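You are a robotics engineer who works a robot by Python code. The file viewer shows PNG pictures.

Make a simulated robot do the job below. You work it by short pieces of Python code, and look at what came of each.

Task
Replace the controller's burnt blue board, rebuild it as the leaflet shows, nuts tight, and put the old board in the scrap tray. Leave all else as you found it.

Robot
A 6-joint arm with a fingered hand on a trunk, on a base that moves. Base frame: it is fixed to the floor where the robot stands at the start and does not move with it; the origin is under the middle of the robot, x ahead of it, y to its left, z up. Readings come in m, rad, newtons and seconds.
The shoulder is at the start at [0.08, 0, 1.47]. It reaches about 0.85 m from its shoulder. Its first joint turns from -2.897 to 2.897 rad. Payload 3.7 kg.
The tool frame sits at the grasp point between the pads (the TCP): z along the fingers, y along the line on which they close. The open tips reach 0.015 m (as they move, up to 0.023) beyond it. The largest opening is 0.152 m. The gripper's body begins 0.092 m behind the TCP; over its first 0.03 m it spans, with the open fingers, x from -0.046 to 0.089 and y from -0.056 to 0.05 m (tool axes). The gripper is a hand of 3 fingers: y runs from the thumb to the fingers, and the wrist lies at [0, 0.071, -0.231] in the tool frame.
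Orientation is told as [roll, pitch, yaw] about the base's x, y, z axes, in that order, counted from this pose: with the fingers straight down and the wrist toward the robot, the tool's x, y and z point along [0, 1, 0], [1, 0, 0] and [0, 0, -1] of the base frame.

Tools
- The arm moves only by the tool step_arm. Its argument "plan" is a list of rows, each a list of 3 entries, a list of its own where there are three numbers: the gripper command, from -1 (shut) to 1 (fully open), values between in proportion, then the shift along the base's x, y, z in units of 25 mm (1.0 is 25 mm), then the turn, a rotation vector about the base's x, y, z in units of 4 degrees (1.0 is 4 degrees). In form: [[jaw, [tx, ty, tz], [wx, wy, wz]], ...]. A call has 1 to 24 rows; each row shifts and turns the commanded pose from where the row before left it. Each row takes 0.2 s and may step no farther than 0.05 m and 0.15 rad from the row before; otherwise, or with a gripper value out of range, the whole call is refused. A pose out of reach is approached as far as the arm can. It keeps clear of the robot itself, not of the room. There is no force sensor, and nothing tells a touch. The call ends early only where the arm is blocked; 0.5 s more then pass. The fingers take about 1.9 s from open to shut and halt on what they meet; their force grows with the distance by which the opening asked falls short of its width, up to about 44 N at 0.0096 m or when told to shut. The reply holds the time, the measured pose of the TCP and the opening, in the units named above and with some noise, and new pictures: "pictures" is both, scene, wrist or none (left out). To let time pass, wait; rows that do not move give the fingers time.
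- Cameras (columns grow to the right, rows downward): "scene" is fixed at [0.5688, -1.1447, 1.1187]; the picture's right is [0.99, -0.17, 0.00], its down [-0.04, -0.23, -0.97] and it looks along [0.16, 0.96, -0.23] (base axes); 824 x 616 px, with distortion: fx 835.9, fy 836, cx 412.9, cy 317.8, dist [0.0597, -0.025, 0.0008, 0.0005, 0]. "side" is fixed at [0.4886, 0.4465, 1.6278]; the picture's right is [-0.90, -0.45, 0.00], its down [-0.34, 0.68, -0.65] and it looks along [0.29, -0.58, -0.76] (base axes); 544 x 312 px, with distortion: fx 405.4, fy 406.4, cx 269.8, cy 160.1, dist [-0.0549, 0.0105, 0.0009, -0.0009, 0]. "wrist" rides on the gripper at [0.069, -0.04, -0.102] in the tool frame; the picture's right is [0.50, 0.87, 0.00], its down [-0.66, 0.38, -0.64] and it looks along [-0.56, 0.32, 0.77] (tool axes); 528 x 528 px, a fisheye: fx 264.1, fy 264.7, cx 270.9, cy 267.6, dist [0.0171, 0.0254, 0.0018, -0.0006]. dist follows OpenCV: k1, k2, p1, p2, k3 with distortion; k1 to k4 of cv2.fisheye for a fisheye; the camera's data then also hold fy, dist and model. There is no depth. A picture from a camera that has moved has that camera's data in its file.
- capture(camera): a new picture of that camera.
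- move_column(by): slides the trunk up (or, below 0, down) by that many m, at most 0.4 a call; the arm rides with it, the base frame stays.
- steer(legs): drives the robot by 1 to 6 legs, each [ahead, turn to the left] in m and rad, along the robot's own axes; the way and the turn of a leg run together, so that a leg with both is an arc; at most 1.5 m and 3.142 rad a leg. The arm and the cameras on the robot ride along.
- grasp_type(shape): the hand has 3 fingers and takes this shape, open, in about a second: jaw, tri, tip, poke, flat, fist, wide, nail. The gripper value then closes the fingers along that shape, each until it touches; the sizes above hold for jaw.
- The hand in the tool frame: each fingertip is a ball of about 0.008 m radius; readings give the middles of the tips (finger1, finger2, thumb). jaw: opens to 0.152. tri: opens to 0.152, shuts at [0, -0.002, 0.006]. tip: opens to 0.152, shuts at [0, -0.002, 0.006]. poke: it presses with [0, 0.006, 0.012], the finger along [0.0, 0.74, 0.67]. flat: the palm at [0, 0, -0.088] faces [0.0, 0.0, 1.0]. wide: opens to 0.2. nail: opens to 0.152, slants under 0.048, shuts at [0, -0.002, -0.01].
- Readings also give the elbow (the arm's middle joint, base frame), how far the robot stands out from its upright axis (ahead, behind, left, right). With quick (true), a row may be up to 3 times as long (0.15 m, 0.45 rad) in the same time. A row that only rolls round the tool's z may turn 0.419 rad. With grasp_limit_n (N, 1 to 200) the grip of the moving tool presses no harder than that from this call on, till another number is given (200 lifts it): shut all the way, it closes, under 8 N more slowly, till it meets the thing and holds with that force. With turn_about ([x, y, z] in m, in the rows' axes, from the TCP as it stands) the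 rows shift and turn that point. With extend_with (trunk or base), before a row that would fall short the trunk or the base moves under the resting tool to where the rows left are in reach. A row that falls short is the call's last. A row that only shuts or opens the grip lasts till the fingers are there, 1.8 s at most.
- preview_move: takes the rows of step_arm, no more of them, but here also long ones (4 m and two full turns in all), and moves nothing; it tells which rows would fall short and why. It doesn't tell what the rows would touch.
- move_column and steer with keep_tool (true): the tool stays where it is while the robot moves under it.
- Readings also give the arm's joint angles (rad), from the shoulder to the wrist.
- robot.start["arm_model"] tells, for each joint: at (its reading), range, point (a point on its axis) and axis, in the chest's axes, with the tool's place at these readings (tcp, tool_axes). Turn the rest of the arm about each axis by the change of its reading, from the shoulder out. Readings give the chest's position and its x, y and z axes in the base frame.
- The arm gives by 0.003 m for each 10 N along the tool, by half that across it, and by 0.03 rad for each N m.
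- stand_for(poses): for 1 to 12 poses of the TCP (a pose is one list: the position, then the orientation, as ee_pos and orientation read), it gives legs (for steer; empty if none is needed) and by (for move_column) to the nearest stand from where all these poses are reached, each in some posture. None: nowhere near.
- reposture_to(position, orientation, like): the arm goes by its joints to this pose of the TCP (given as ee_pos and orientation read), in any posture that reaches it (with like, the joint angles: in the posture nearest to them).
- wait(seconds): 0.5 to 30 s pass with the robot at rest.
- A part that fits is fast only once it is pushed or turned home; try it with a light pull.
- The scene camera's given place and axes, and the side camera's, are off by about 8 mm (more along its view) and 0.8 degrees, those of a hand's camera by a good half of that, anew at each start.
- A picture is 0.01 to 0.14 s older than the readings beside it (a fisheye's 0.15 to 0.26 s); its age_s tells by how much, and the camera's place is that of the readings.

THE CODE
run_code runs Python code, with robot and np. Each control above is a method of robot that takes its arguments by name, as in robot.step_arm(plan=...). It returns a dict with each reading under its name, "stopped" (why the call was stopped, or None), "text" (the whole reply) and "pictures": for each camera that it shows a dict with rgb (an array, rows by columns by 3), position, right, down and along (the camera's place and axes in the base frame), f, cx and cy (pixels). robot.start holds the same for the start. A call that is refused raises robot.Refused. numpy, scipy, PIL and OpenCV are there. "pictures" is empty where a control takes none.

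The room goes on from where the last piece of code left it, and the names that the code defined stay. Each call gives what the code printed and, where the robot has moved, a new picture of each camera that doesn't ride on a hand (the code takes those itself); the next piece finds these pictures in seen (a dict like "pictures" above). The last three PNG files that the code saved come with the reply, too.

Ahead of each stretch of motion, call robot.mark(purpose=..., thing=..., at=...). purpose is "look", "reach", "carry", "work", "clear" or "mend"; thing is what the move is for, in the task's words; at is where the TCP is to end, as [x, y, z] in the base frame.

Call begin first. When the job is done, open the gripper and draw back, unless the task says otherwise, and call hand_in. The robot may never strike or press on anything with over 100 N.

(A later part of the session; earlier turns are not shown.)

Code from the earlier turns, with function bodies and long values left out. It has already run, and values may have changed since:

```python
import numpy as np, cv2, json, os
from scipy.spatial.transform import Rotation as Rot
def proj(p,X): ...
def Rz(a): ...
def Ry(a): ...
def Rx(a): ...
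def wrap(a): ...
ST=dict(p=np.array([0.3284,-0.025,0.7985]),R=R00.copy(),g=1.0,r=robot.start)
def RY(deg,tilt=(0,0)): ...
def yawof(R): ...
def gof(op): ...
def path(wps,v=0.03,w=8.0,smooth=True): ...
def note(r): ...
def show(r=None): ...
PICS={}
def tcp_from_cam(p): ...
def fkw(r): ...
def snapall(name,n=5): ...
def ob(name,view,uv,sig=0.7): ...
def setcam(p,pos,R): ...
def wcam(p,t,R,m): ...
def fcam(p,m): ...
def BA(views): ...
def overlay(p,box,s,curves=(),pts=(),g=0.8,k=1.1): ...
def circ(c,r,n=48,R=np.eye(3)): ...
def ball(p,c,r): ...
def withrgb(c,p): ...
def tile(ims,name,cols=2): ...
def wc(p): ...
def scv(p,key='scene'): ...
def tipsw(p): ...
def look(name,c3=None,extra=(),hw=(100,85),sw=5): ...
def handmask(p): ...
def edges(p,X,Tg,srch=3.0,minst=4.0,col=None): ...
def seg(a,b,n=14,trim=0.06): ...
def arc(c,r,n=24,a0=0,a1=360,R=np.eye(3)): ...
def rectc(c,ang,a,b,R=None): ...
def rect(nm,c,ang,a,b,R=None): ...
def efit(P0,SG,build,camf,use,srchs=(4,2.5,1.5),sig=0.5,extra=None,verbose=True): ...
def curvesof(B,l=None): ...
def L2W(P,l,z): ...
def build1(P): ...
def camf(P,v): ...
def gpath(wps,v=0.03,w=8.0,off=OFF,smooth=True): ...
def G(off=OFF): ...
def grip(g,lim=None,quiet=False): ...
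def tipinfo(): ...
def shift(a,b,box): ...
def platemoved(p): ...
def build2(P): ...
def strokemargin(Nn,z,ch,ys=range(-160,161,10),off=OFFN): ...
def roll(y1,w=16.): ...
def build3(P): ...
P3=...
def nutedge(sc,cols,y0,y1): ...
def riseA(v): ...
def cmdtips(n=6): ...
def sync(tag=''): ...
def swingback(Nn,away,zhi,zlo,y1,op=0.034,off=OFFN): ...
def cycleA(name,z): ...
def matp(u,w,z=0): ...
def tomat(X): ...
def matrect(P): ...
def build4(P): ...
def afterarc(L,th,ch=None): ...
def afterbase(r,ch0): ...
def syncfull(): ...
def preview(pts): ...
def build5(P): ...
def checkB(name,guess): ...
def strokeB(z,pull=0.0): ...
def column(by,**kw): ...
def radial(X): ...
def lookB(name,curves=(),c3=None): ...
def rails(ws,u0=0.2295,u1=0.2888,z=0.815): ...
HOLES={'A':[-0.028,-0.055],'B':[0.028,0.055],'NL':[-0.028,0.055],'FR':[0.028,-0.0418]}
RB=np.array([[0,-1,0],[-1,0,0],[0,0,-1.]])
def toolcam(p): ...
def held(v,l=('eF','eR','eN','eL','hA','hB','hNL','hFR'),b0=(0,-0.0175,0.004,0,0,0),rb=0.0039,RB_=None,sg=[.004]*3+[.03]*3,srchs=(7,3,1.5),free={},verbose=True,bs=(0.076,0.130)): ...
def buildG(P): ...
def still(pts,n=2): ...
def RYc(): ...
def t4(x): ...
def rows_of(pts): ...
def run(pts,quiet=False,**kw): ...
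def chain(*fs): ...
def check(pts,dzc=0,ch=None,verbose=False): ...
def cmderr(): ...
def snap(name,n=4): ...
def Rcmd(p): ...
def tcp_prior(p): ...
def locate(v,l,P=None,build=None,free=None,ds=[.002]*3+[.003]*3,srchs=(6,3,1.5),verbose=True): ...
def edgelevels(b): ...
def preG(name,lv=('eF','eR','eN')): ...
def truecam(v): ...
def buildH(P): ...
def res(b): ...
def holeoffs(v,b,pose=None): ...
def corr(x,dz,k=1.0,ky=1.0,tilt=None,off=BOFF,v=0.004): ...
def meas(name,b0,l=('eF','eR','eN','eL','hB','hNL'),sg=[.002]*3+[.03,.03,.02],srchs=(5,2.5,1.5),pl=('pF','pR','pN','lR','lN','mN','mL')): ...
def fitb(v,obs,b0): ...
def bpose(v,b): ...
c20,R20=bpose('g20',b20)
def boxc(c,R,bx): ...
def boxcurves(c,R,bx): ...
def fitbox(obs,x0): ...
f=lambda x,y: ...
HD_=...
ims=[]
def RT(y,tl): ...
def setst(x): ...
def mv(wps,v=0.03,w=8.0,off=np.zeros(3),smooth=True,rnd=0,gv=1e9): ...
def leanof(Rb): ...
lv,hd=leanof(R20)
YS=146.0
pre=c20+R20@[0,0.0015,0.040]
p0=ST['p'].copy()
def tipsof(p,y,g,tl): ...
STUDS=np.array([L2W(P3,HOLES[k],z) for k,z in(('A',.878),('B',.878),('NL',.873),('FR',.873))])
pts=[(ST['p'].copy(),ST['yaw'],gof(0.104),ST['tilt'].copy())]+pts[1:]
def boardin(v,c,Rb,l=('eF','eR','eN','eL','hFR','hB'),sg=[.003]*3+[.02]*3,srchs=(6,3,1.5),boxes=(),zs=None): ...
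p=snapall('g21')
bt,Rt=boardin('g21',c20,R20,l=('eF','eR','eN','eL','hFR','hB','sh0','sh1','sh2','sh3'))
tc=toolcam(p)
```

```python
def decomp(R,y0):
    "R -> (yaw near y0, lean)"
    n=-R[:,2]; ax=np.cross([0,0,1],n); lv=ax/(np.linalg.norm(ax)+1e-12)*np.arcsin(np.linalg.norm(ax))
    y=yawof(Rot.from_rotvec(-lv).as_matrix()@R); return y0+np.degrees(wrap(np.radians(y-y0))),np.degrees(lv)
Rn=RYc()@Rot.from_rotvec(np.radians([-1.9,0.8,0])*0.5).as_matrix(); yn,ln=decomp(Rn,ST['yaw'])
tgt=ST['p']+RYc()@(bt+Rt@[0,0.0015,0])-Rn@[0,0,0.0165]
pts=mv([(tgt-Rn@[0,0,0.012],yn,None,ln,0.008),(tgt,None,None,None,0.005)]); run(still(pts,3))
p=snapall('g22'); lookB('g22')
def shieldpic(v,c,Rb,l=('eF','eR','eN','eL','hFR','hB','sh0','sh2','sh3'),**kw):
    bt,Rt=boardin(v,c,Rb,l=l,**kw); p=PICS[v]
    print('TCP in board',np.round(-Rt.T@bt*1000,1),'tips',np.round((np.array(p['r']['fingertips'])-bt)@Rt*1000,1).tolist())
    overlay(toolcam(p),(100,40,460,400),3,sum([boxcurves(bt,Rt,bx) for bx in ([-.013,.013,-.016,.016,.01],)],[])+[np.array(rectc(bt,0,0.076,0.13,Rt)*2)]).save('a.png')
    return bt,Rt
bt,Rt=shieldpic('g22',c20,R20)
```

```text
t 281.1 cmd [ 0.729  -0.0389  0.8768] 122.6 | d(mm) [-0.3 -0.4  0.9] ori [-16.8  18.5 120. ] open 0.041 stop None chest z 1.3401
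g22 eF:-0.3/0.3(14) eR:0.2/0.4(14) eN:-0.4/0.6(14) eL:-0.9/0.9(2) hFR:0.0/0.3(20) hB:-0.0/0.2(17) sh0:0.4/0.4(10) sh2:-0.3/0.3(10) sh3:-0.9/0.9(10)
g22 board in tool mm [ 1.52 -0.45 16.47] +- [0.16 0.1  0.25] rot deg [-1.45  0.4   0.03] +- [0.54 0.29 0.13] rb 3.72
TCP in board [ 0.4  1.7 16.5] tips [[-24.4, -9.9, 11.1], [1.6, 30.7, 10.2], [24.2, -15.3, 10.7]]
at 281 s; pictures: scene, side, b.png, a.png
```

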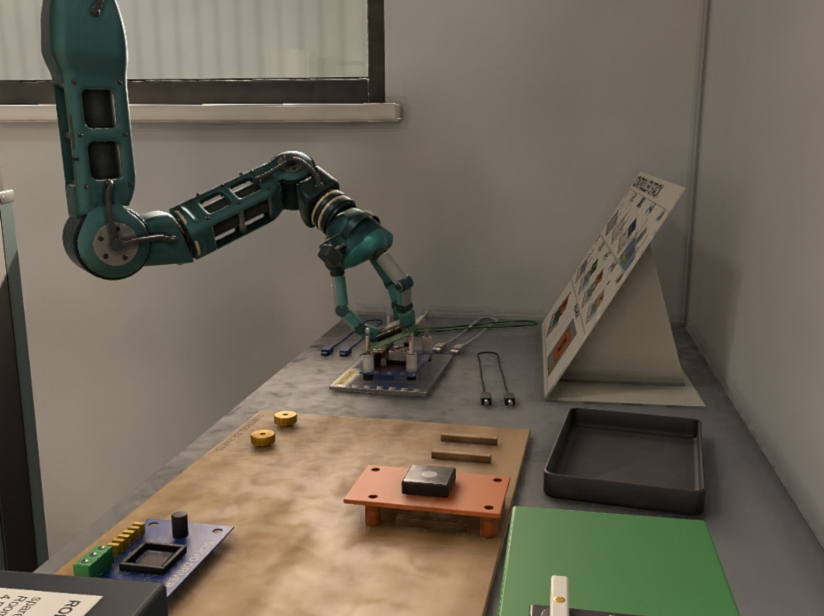

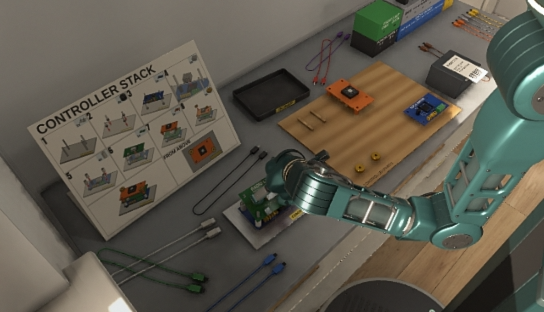

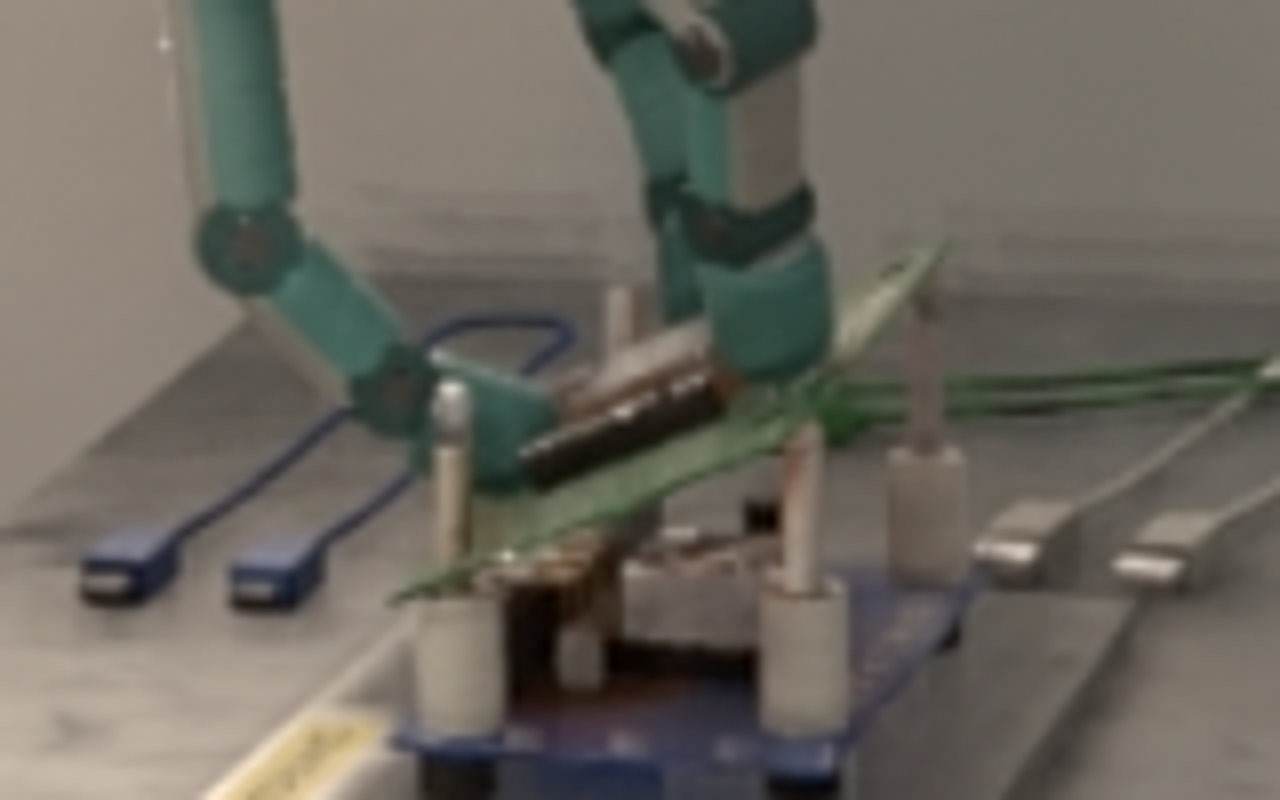

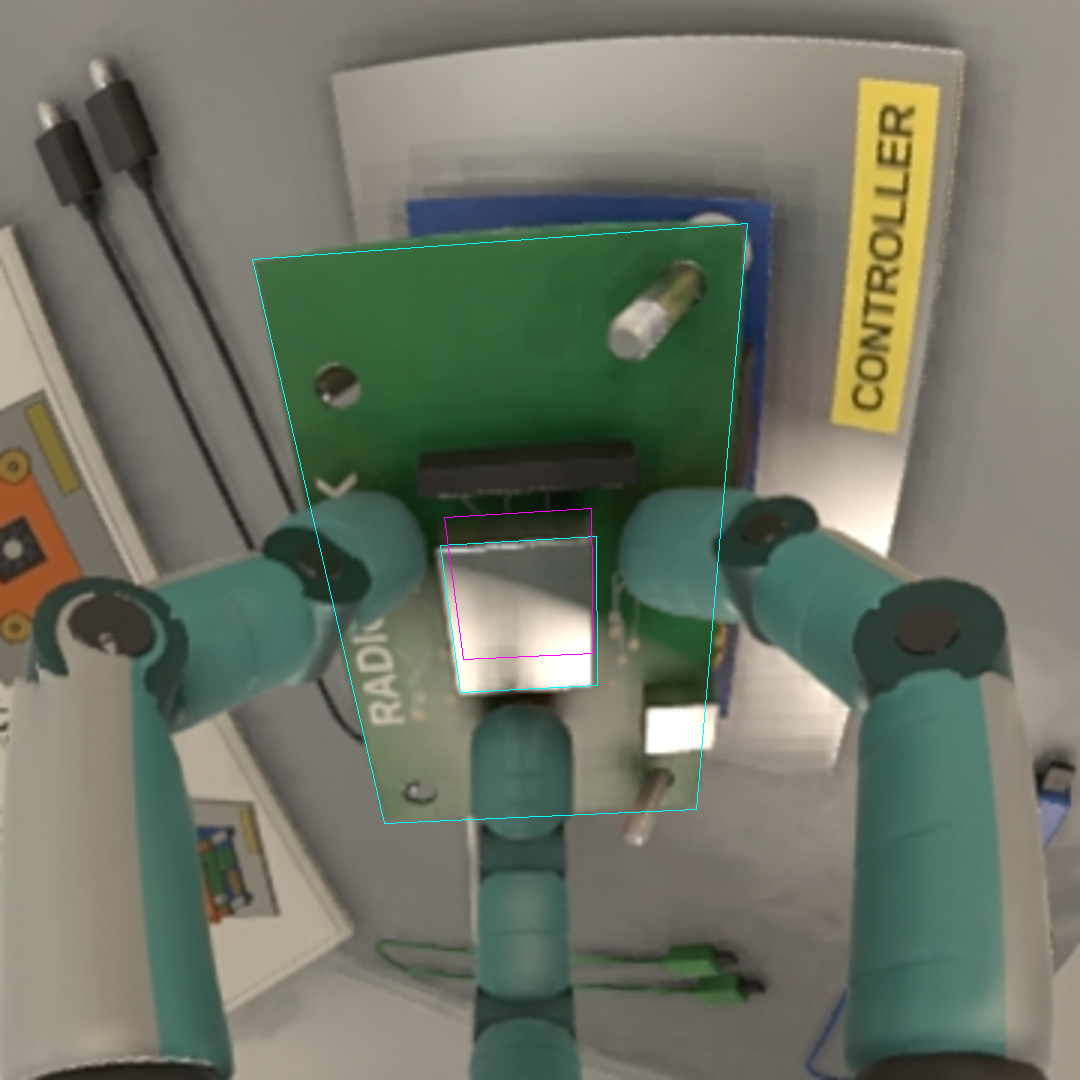

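```python
tgt=ST['p']+RYc()@[0,0,0.001]
run([(tgt,ST['yaw'],gof(0.036),ST['tilt']),(tgt,ST['yaw'],gof(0.027),ST['tilt']),(tgt,ST['yaw'],gof(0.027),ST['tilt'])],grasp_limit_n=12); sync('grip'); tipinfo()
p=snapall('g23'); lookB('g23'); bt,Rt=shieldpic('g23',c20,R20)
Q,t,R=locate('g23',['pF','pR','pN','lR','lN','lFr','lNr'],P3,build3,ds=[.002]*3+[.003,.003,.005])
def holes2(v,bt,Rt):
    b=np.r_[bt,Rot.from_matrix(Rt@RB.T).as_rotvec()]; return holeoffs(v,b)
holes2('g23',bt,Rt); print(leanof(R@Rt))
```

```text
t 282.6 cmd [ 0.7294 -0.039   0.8759] 122.6 | d(mm) [-0.   0.   0.8] ori [-16.8  18.7 120. ] open 0.0331 stop None chest z 1.3402
tips [[17.6, 10.3, 3.9], [-18.0, 9.5, 3.6], [-0.6, -22.9, 5.5]] centre [ 0.1 -1.7] r 21.2
g23 eF:-0.1/0.2(13) eR:0.1/0.3(14) eN:-0.2/0.3(12) eL:-0.7/0.7(6) hFR:-0.3/0.6(20) hB:0.3/0.4(20) sh0:0.8/0.8(9) sh2:-1.1/1.1(3) sh3:0.9/0.9(5)
g23 board in tool mm [ 1.37 -0.09 15.59] +- [0.15 0.11 0.26] rot deg [-0.23 -0.38  0.27] +- [0.5  0.3  0.14] rb 3.61
TCP in board [ 1.   1.3 15.6] tips [[-17.4, -7.7, 12.1], [2.9, 21.6, 11.7], [20.3, -10.9, 9.8]]
g23 pF:-0.1/0.1(4) pR:-0.1/0.1(14) pN:0.1/0.9(8) lR:0.1/0.1(7) lN:-0.0/0.1(20) lFr:0.4/0.4(5) lNr:0.1/0.1(5)
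g23 true-cmd mm [-1.1   0.02  0.64] +- [0.27 0.25 0.54] rot deg [-0.26  0.18  0.08]
A[-0.8, 0.2, 846.5] B[-6.0, -1.7, 877.6] NL[-0.4, -0.0, 853.3] FR[-6.3, -1.5, 871.7] | shift mm [-3.41 -0.77] yaw -0.37
(array([ -6.9499, -25.1115,   0.    ]), np.float64(-23.579572949859298))
at 283 s; pictures: scene, side, b.png, a.png
```

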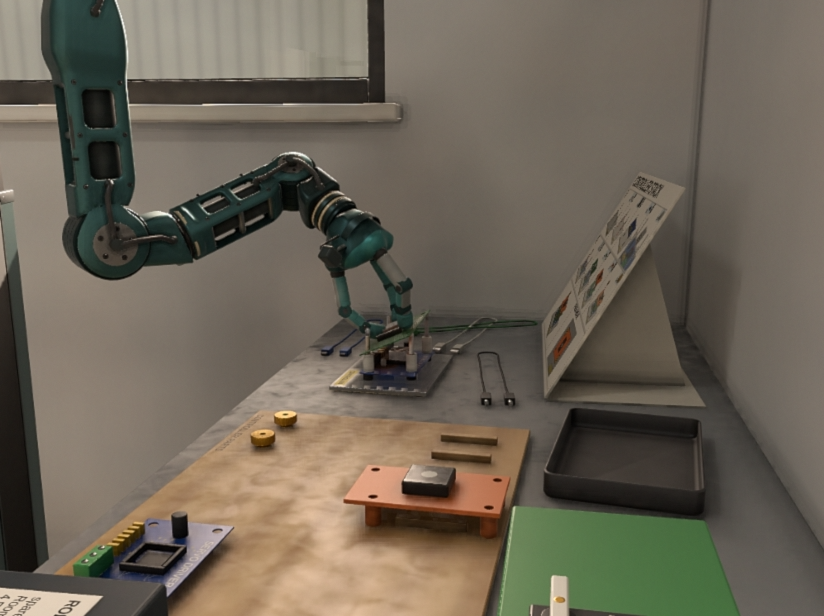

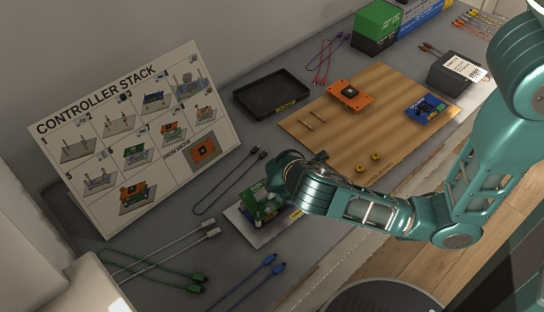

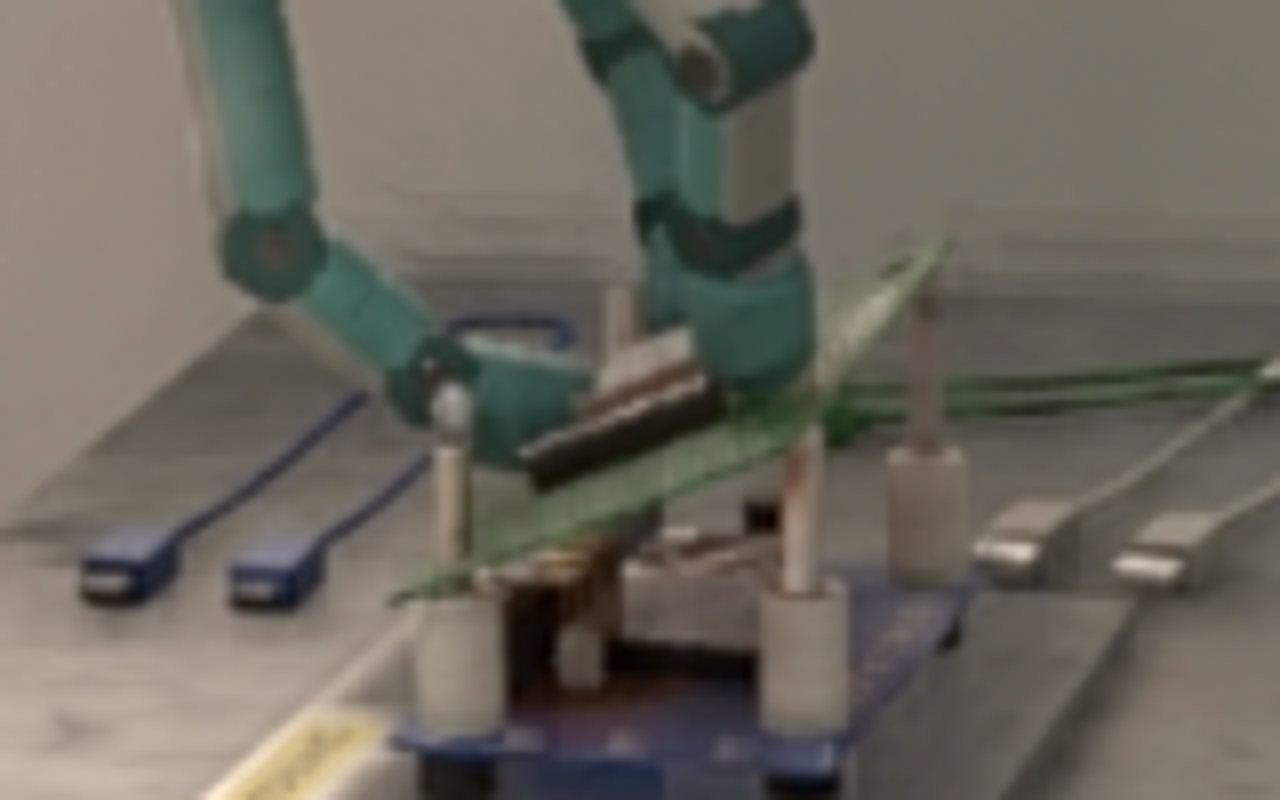

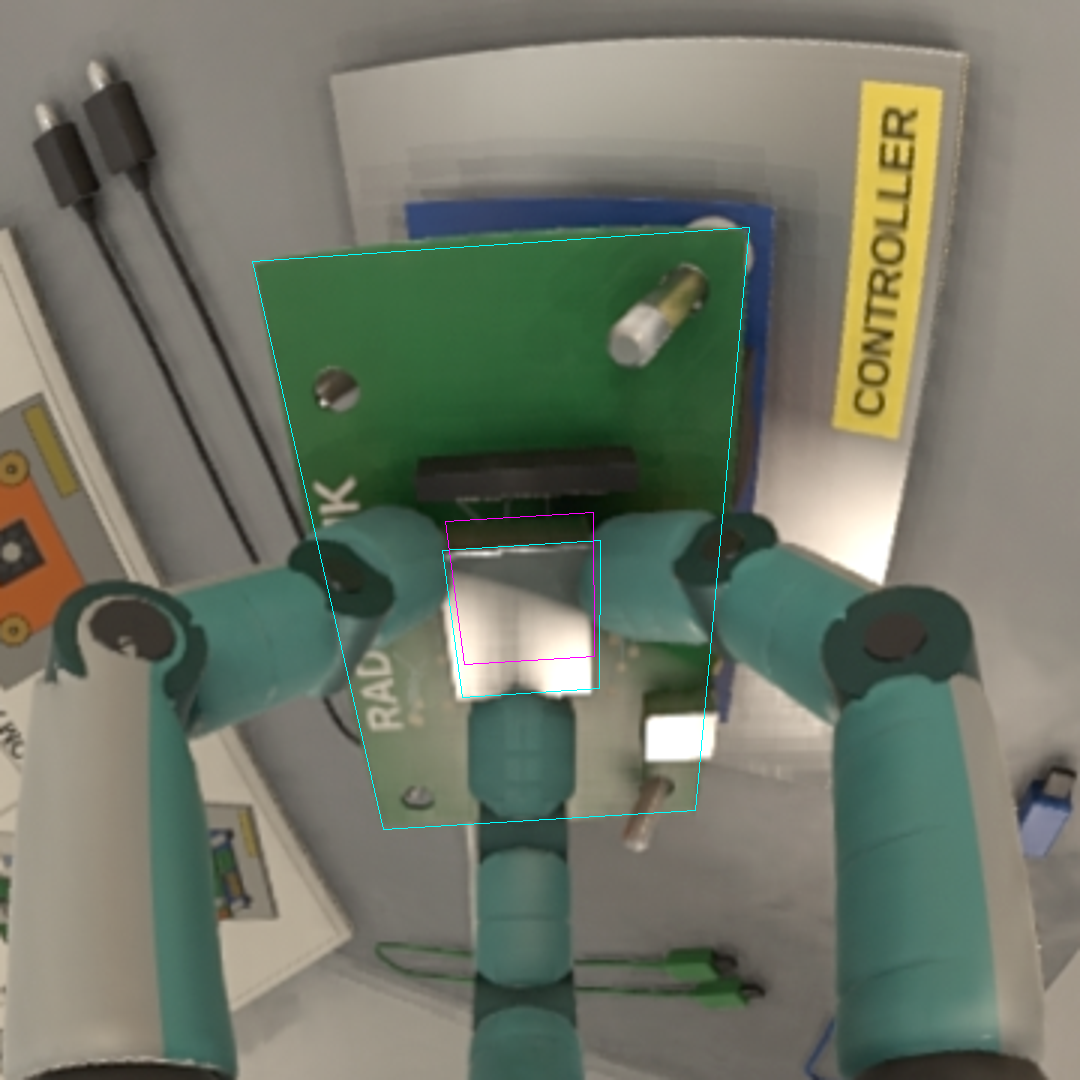

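```python
def toboard(bt,Rt,v,cw,Rw,k=1.0):
    "command pose (p,yaw,lean) that puts the held board (bt,Rt) at world (cw,Rw); the present true-cmd error of picture v is allowed for by k"
    t,R=PICS[v]['pose']; e=t-PICS[v]['cmd'][0]; Re=R@Rcmd(PICS[v]).T
    Re=Rot.from_rotvec(Rot.from_matrix(Re).as_rotvec()*k).as_matrix()
    Rn=Rw@Rt.T; pn=cw-Rn@bt; y,l=decomp(Re.T@Rn,ST['yaw']); return pn-k*e,y,l
def nearpose(z,pitch,roll,dx=0.0,dy=0.0):
    Rw=Rz(P3['phi'])@Ry(-np.radians(pitch))@Rx(np.radians(roll))
    return L2W(P3,[-0.028+dx,dy],z)-Rw@[-0.028,0,0],Rw
print(np.round(Rz(P3['phi']).T@R@Rt,3)); print(np.round(Rz(P3['phi']).T@nearpose(0.85,25.8,3.9)[1],3))
pd=ST['p']+RYc()@[0,0,0.002]
btd=bt-[0,0,0.0015]
p1,y1,l1=toboard(btd,Rt,'g23',*nearpose(0.8595,21.0,2.5,dx=-0.0004))
pts=mv([(pd,None,None,None,0.002),(pd,None,None,None),(p1,y1,None,l1,0.0025)],w=2,smooth=False); pts=[pts[0]]+pts
print(len(pts),check(pts)); run(still(pts,2)); tipinfo()
p=snapall('g24'); lookB('g24')
def heldnow(v,bt,Rt,l=('eF','eR','eN','eL','hFR','hB'),sg=[.003]*3+[.04]*3,pl=('pF','pR','pN','lR','lN','lFr','lNr'),srchs=(6,3,1.5)):
    Q=held(v,l=l,b0=(*bt,0,0,0),RB_=Rt,sg=sg,srchs=srchs); bt=Q['b'][:3]; Rt=Rot.from_rotvec(Q['b'][3:]).as_matrix()@Rt
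    overlay(toolcam(PICS[v]),(100,40,460,400),3,[np.array(rectc(bt,0,0.076,0.13,Rt)*2)]).save('a.png')
    x=None
    if pl: locate(v,list(pl),P3,build3,ds=[.002]*3+[.003,.003,.005]); x=holes2(v,bt,Rt)
    return bt,Rt,x
bt4,Rt4,x=heldnow('g24',bt,Rt)
```

```text
[[ 0.9    0.003 -0.436]
 [-0.03   0.998 -0.054]
 [ 0.435  0.062  0.898]]
[[ 0.9   -0.03  -0.434]
 [-0.     0.998 -0.068]
 [ 0.435  0.061  0.898]]
6 0.466
t 284.7 cmd [ 0.7325 -0.0392  0.8824] 124.1 | d(mm) [ 0.8 -0.5  0.5] ori [-13.   15.4 122.4] open 0.0319 stop None chest z 1.3401
tips [[18.1, 9.8, 5.1], [-17.5, 9.7, 3.6], [-0.6, -22.9, 5.5]] centre [ 0.3 -1.7] r 21.2
g24 eF:0.2/0.2(13) eR:-0.1/0.2(14) eN:0.2/0.4(14) eL:-0.2/0.4(9) hFR:-0.4/0.7(20) hB:0.1/0.3(18)
g24 board in tool mm [ 2.46  0.51 14.17] +- [0.14 0.11 0.27] rot deg [-0.9   0.65  1.32] +- [0.5  0.31 0.15] rb 3.3
g24 pF:-0.0/0.0(5) pR:-0.1/0.1(14) pN:-1.3/1.3(14) lR:0.2/0.2(7) lN:0.1/0.1(20) lFr:0.4/0.4(5) lNr:0.1/0.1(5)
g24 true-cmd mm [-1.42  0.27  0.81] +- [0.3  0.27 0.5 ] rot deg [-0.1   0.07  0.08]
A[-2.3, 0.3, 856.9] B[-5.0, -1.1, 881.5] NL[-1.6, 0.2, 862.5] FR[-5.6, -1.0, 876.6] | shift mm [-3.65 -0.42] yaw -0.5
at 285 s; pictures: scene, side, b.png, a.png
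```

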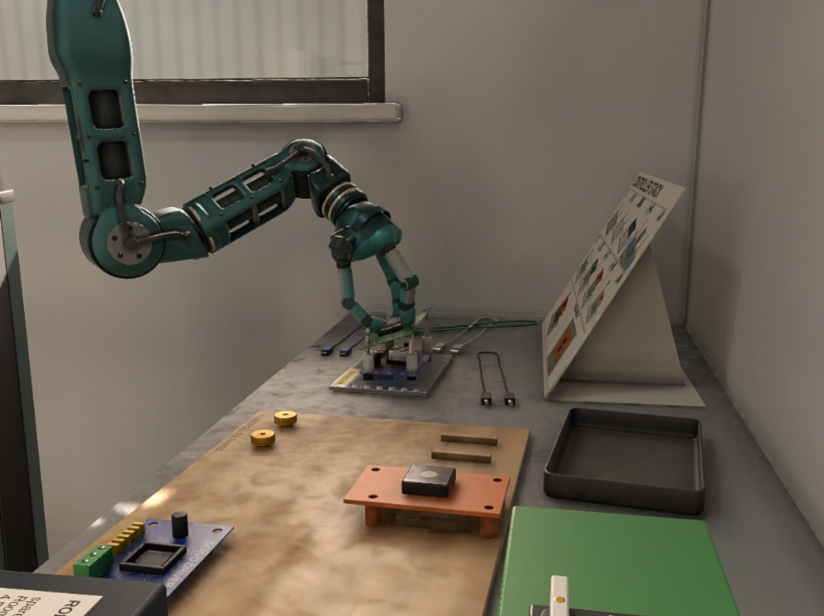

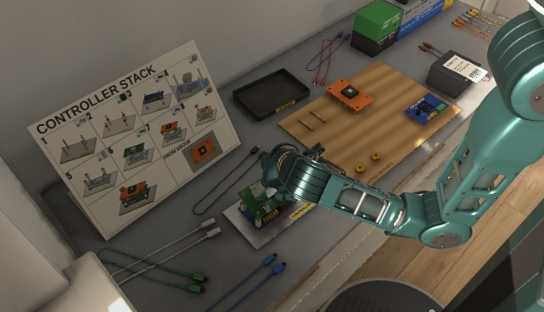

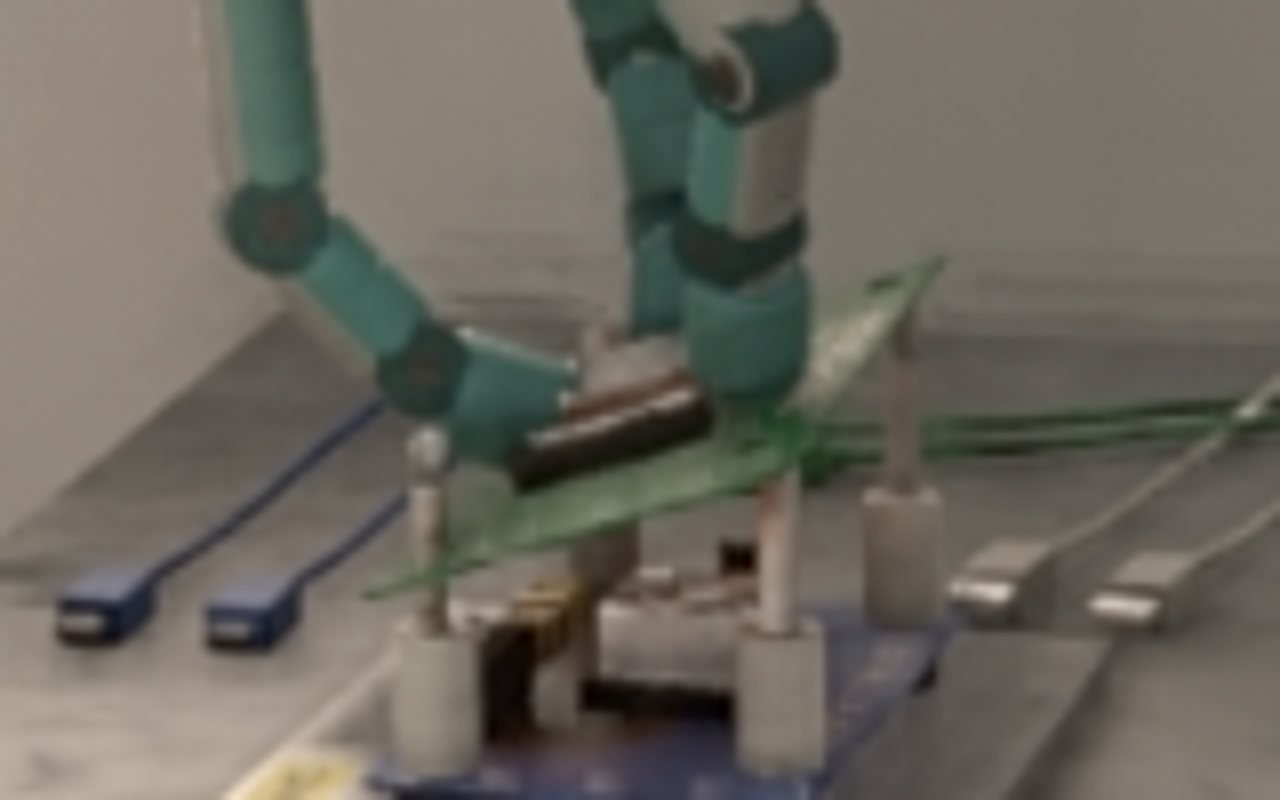

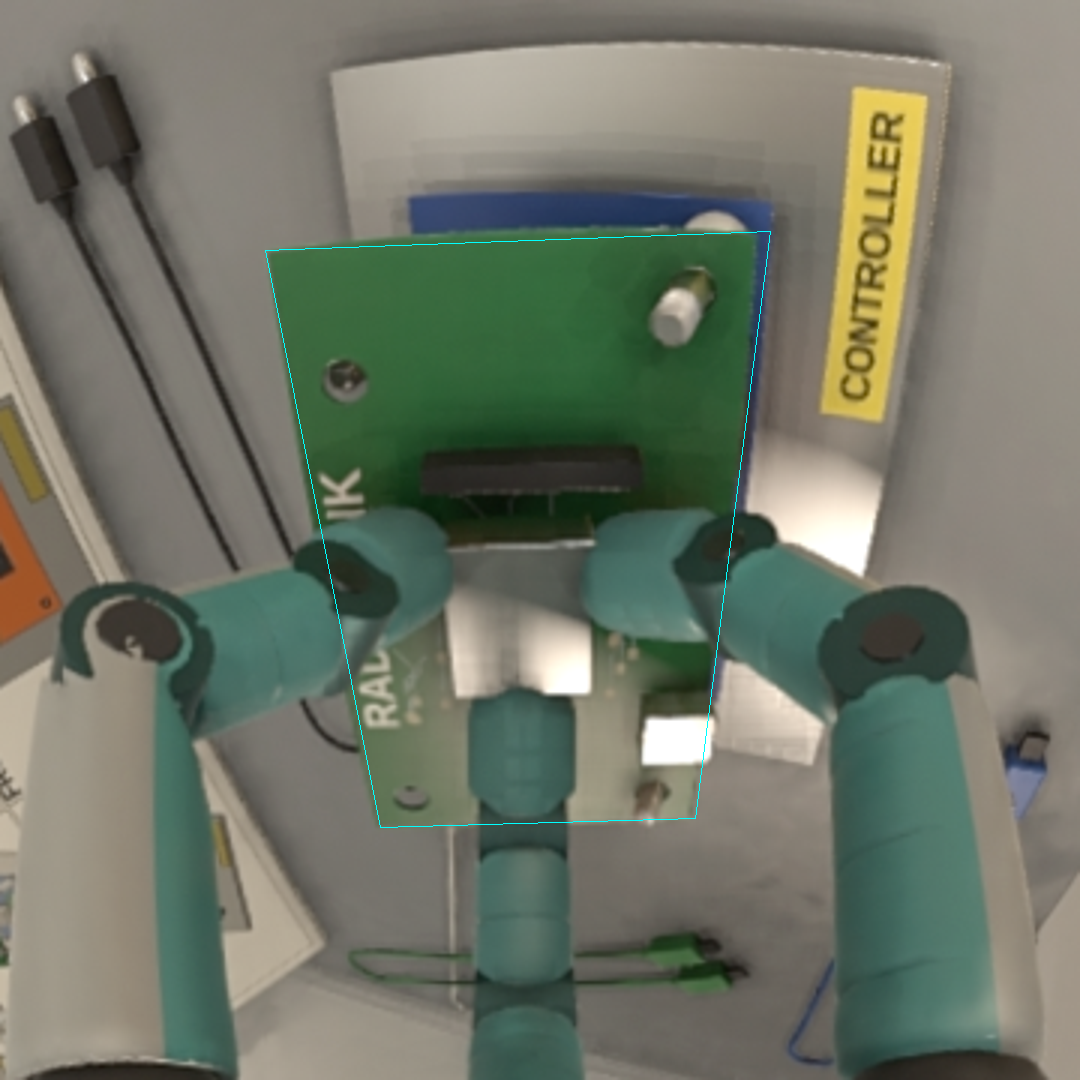

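```python
bt,Rt=bt4,Rt4
p1,y1,l1=toboard(bt,Rt,'g24',*nearpose(0.867,15.0,1.5,dx=-0.0005))
print(p1-ST['p'],y1,l1)
pts=mv([(p1,y1,None,l1,0.0025)],w=2,smooth=False); run(still(pts,2)); tipinfo()
p=snapall('g25'); lookB('g25'); bt,Rt,x=heldnow('g25',bt,Rt); platemoved(p)
```

```text
[ 0.0034 -0.0006  0.0052] 125.22382669861439 [ -4.694  -14.3233   0.    ]
t 286.2 cmd [ 0.7359 -0.0398  0.8876] 125.2 | d(mm) [-1.   0.7  0.4] ori [ -8.7  11.9 124.5] open 0.0314 stop None chest z 1.3401
tips [[18.1, 9.8, 5.1], [-17.5, 9.7, 3.6], [-0.6, -22.9, 5.5]] centre [ 0.3 -1.7] r 21.2
g25 eF:0.1/0.1(12) eR:0.0/0.3(14) eN:-0.0/0.2(12) eL:0.3/0.3(8) hFR:-0.1/0.2(20) hB:-0.1/0.2(19)
g25 board in tool mm [ 1.75 -0.25 17.  ] +- [0.14 0.11 0.25] rot deg [-1.5   0.4   0.71] +- [0.47 0.3  0.14] rb 3.51
g25 pF:-0.0/0.2(6) pR:-0.1/0.1(14) pN:-0.9/0.9(13) lR:0.1/0.1(7) lN:0.1/0.1(20) lFr:0.4/0.4(5) lNr:0.1/0.1(5)
g25 true-cmd mm [-1.93  0.68  0.86] +- [0.33 0.3  0.51] rot deg [-0.1   0.3   0.18]
A[0.2, 0.7, 863.5] B[-1.1, 0.1, 880.2] NL[0.4, 0.7, 867.3] FR[-1.3, 0.2, 876.8] | shift mm [-0.43  0.41] yaw -0.18
plate shift px (scene) [ 0.73 -0.04] [ 1.34 -0.15]
at 286 s; pictures: scene, side, b.png, a.png
```

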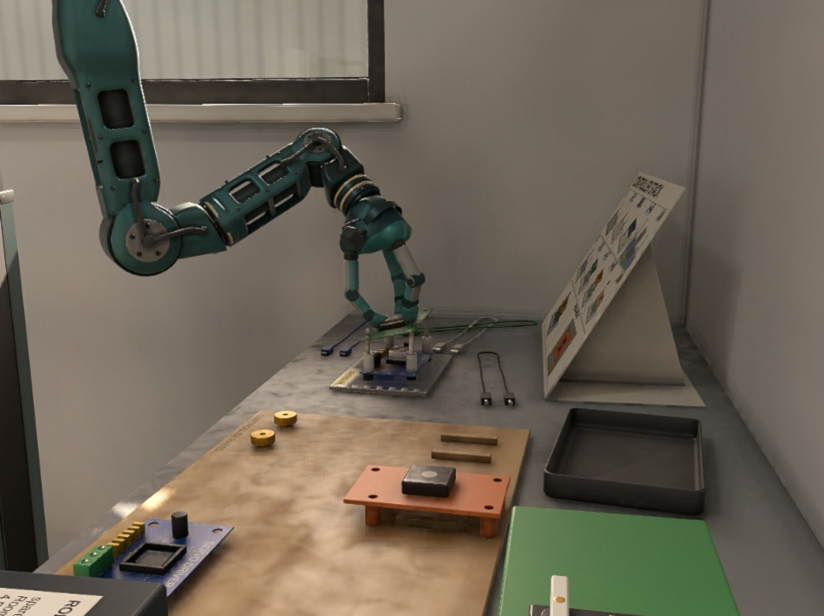

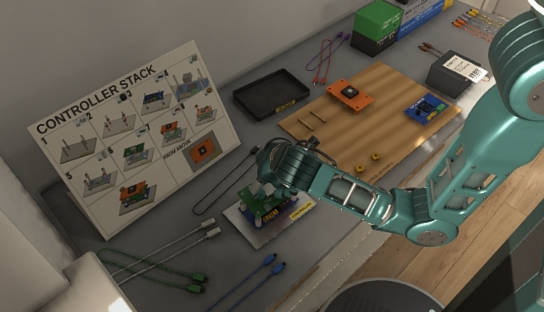

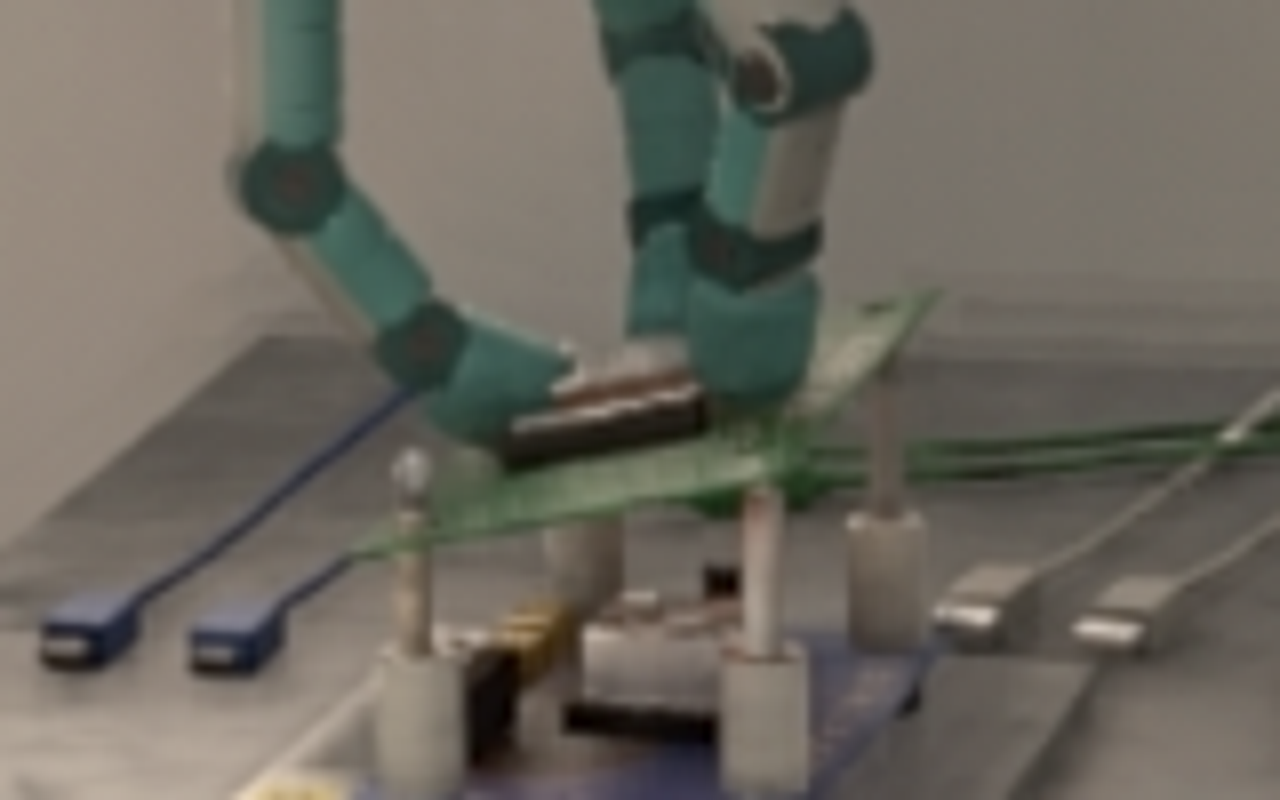

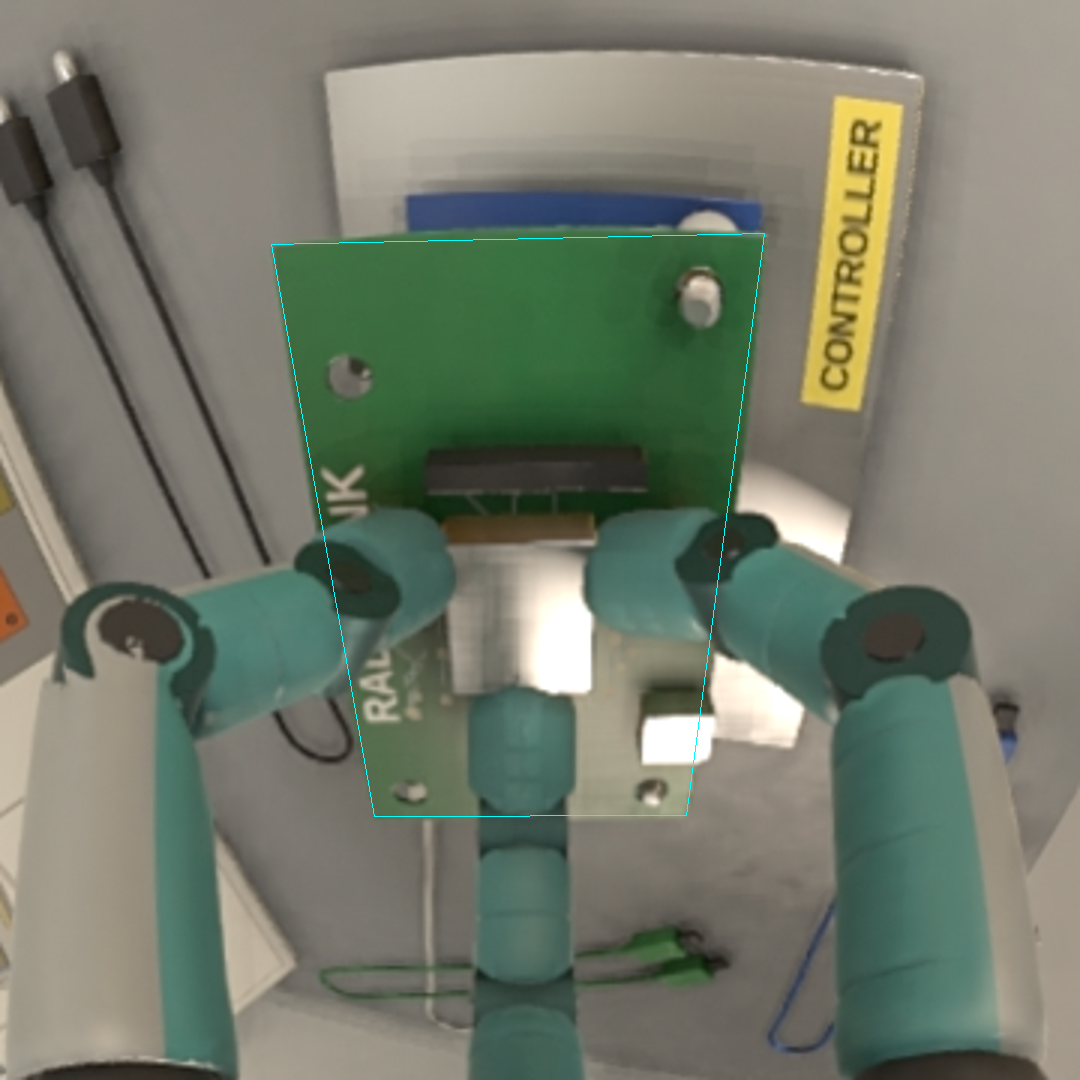

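```python
bt24,Rt24,_=heldnow('g24',bt,Rt,pl=None,srchs=(4,2,1.5))
r=robot.wait(seconds=1.0); note(r); print(r['clock'],r['opening'],r['fingertips'])
p=snapall('g26'); bt,Rt,x=heldnow('g26',bt,Rt,srchs=(4,2,1.5))
for a,b in (('g23','g24'),('g24','g25'),('g25','g26')):
    print(a,b,[shift(PICS[a],PICS[b],bx) for bx in((235,180,320,212),(200,150,235,180),(305,265,345,300))])
```

```text
g24 eF:-0.0/0.1(13) eR:-0.2/0.4(12) eN:0.2/0.5(9) eL:0.5/0.7(9) hFR:-0.1/0.1(20) hB:-0.1/0.2(20)
g24 board in tool mm [ 2.16 -0.28 14.27] +- [0.16 0.11 0.3 ] rot deg [ 0.15  0.71 -0.16] +- [0.58 0.32 0.13] rb 3.52
287.2 0.0314 [[0.0181, 0.0098, 0.0051], [-0.0175, 0.0097, 0.0036], [-0.0006, -0.0229, 0.0055]]
g26 eF:0.1/0.1(12) eR:0.1/0.3(14) eN:-0.0/0.2(13) eL:0.3/0.4(8) hFR:-0.1/0.2(20) hB:-0.1/0.3(20)
g26 board in tool mm [ 1.76 -0.24 16.95] +- [0.14 0.11 0.25] rot deg [-0.2   0.09 -0.01] +- [0.49 0.3  0.13] rb 3.5
g26 pF:-0.0/0.2(6) pR:-0.1/0.1(14) pN:-1.1/1.1(13) lR:0.2/0.2(7) lN:0.1/0.1(20) lFr:0.3/0.3(5) lNr:0.2/0.2(5)
g26 true-cmd mm [-1.9   0.68  0.72] +- [0.33 0.3  0.5 ] rot deg [-0.11  0.29  0.19]
A[0.2, 0.7, 863.5] B[-1.1, 0.1, 880.0] NL[0.4, 0.6, 867.3] FR[-1.2, 0.2, 876.6] | shift mm [-0.43  0.41] yaw -0.15
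g23 g24 [array([ 0.24, -1.25], dtype=float32), array([ 3.09, -3.11], dtype=float32), array([-1.13,  1.09], dtype=float32)]
Traceback (most recent call last):
  File "code93", line 6, in <module>
    print(a,b,[shift(PICS[a],PICS[b],bx) for bx in((235,180,320,212),(200,150,235,180),(305,265,345,300))])
               ~~~~~^^^^^^^^^^^^^^^^^^^^
  File "code23", line 13, in shift
    W=np.eye(2,3,dtype=np.float32); c,W=cv2.findTransformECC(A,B,W,cv2.MOTION_TRANSLATION,(3,50,1e-5),None,1); return np.round(W[:,2],2)
                                        ~~~~~~~~~~~~~~~~~~~~^^^^^^^^^^^^^^^^^^^^^^^^^^^^^^^^^^^^^^^^^^^^^^^^^
cv2.error: OpenCV(4.12.0) /io/opencv/modules/video/src/ecc.cpp:589: error: (-7:Iterations do not converge) The algorithm stopped before its convergence. The correlation is going to be minimized. Images may be uncorrelated or non-overlapped in function 'findTransformECC'
at 287 s; pictures: scene, side, a.png
```

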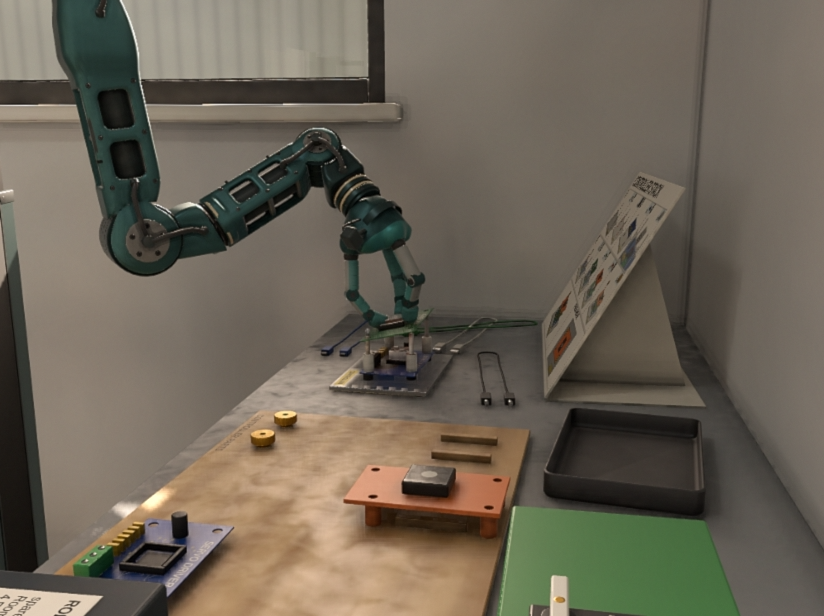

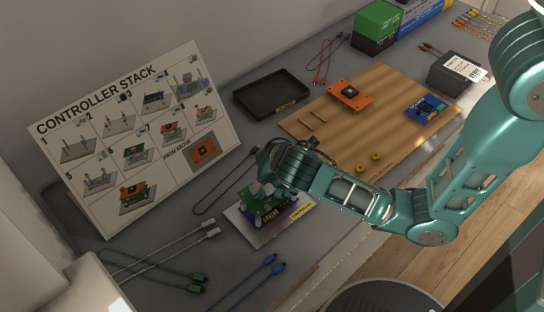

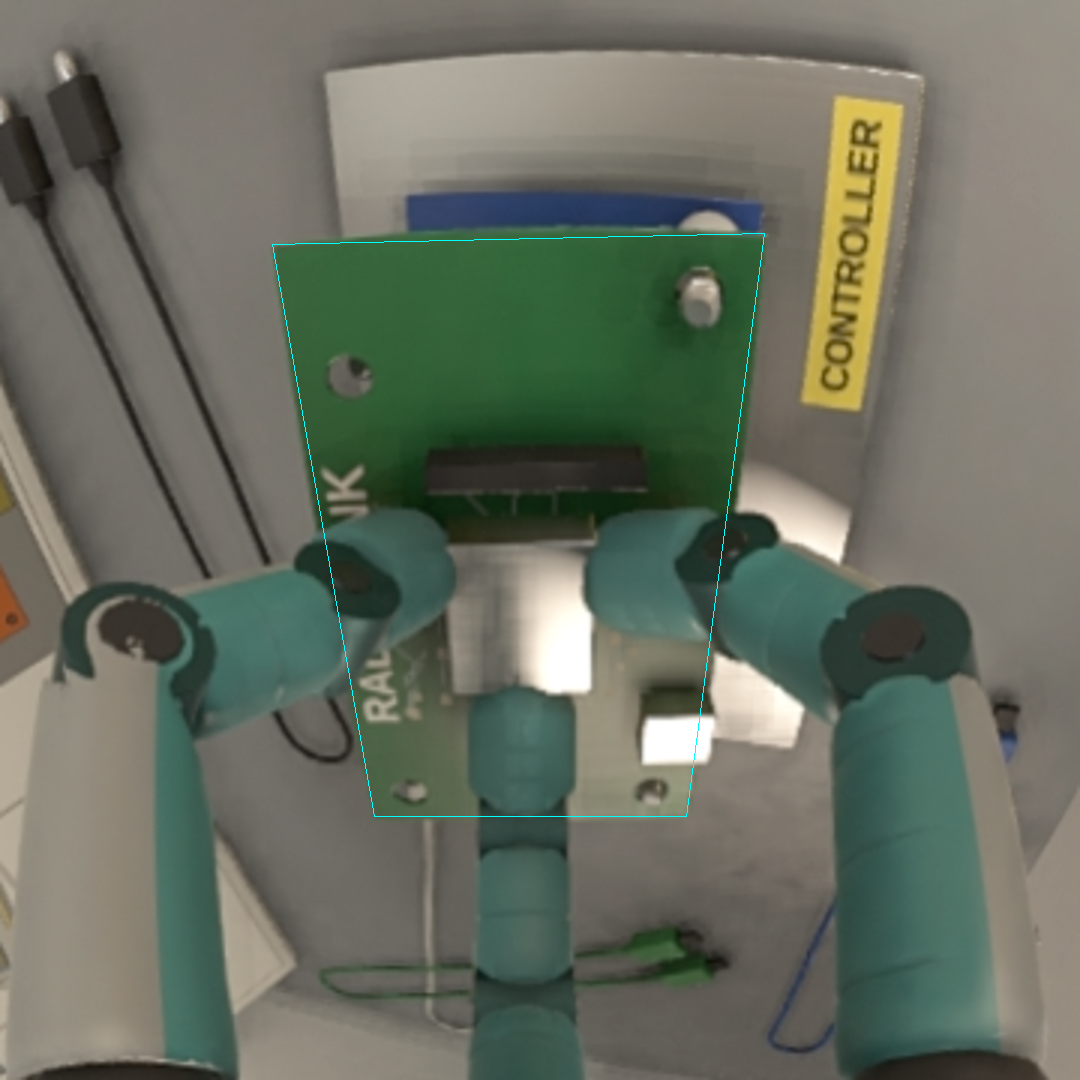

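```python
p1,y1,l1=toboard(bt,Rt,'g26',*nearpose(0.8725,9.5,0.5,dx=-0.0002))
print(p1-ST['p'],y1,l1)
pts=mv([(p1,y1,None,l1,0.0025)],w=2,smooth=False); run(still(pts,2)); tipinfo()
p=snapall('g27'); lookB('g27'); bt,Rt,x=heldnow('g27',bt,Rt,srchs=(5,2.5,1.5))
```

```text
[ 0.0008 -0.0003  0.0055] 125.63992264279284 [ -4.625  -10.4539   0.    ]
t 288.7 cmd [ 0.7367 -0.0401  0.8932] 125.6 | d(mm) [-0.6  1.2 -0.4] ori [ -5.7   9.8 125.1] open 0.0318 stop None chest z 1.3401
tips [[18.1, 9.8, 5.1], [-17.5, 9.7, 3.6], [-0.6, -22.9, 5.5]] centre [ 0.3 -1.7] r 21.2
g27 eF:0.0/0.1(12) eR:0.1/0.3(14) eN:-0.0/0.2(13) eL:0.2/0.2(9) hFR:0.0/0.2(20) hB:-0.2/0.3(19)
g27 board in tool mm [ 1.86 -0.53 16.86] +- [0.14 0.1  0.25] rot deg [ 0.93 -0.18  0.2 ] +- [0.45 0.29 0.12] rb 3.55
g27 pF:-0.0/0.1(6) pR:-0.1/0.1(14) pN:-0.5/0.5(12) lR:0.2/0.2(7) lN:0.1/0.1(20) lFr:0.3/0.3(5) lNr:0.1/0.1(5)
g27 true-cmd mm [-0.97  0.87  0.66] +- [0.35 0.32 0.49] rot deg [ 0.01  0.12 -0.14]
A[0.4, 0.6, 871.7] B[0.4, 0.1, 882.7] NL[1.4, 0.6, 872.4] FR[-0.4, 0.1, 882.0] | shift mm [0.4  0.33] yaw -0.49
at 289 s; pictures: scene, side, b.png, a.png
```

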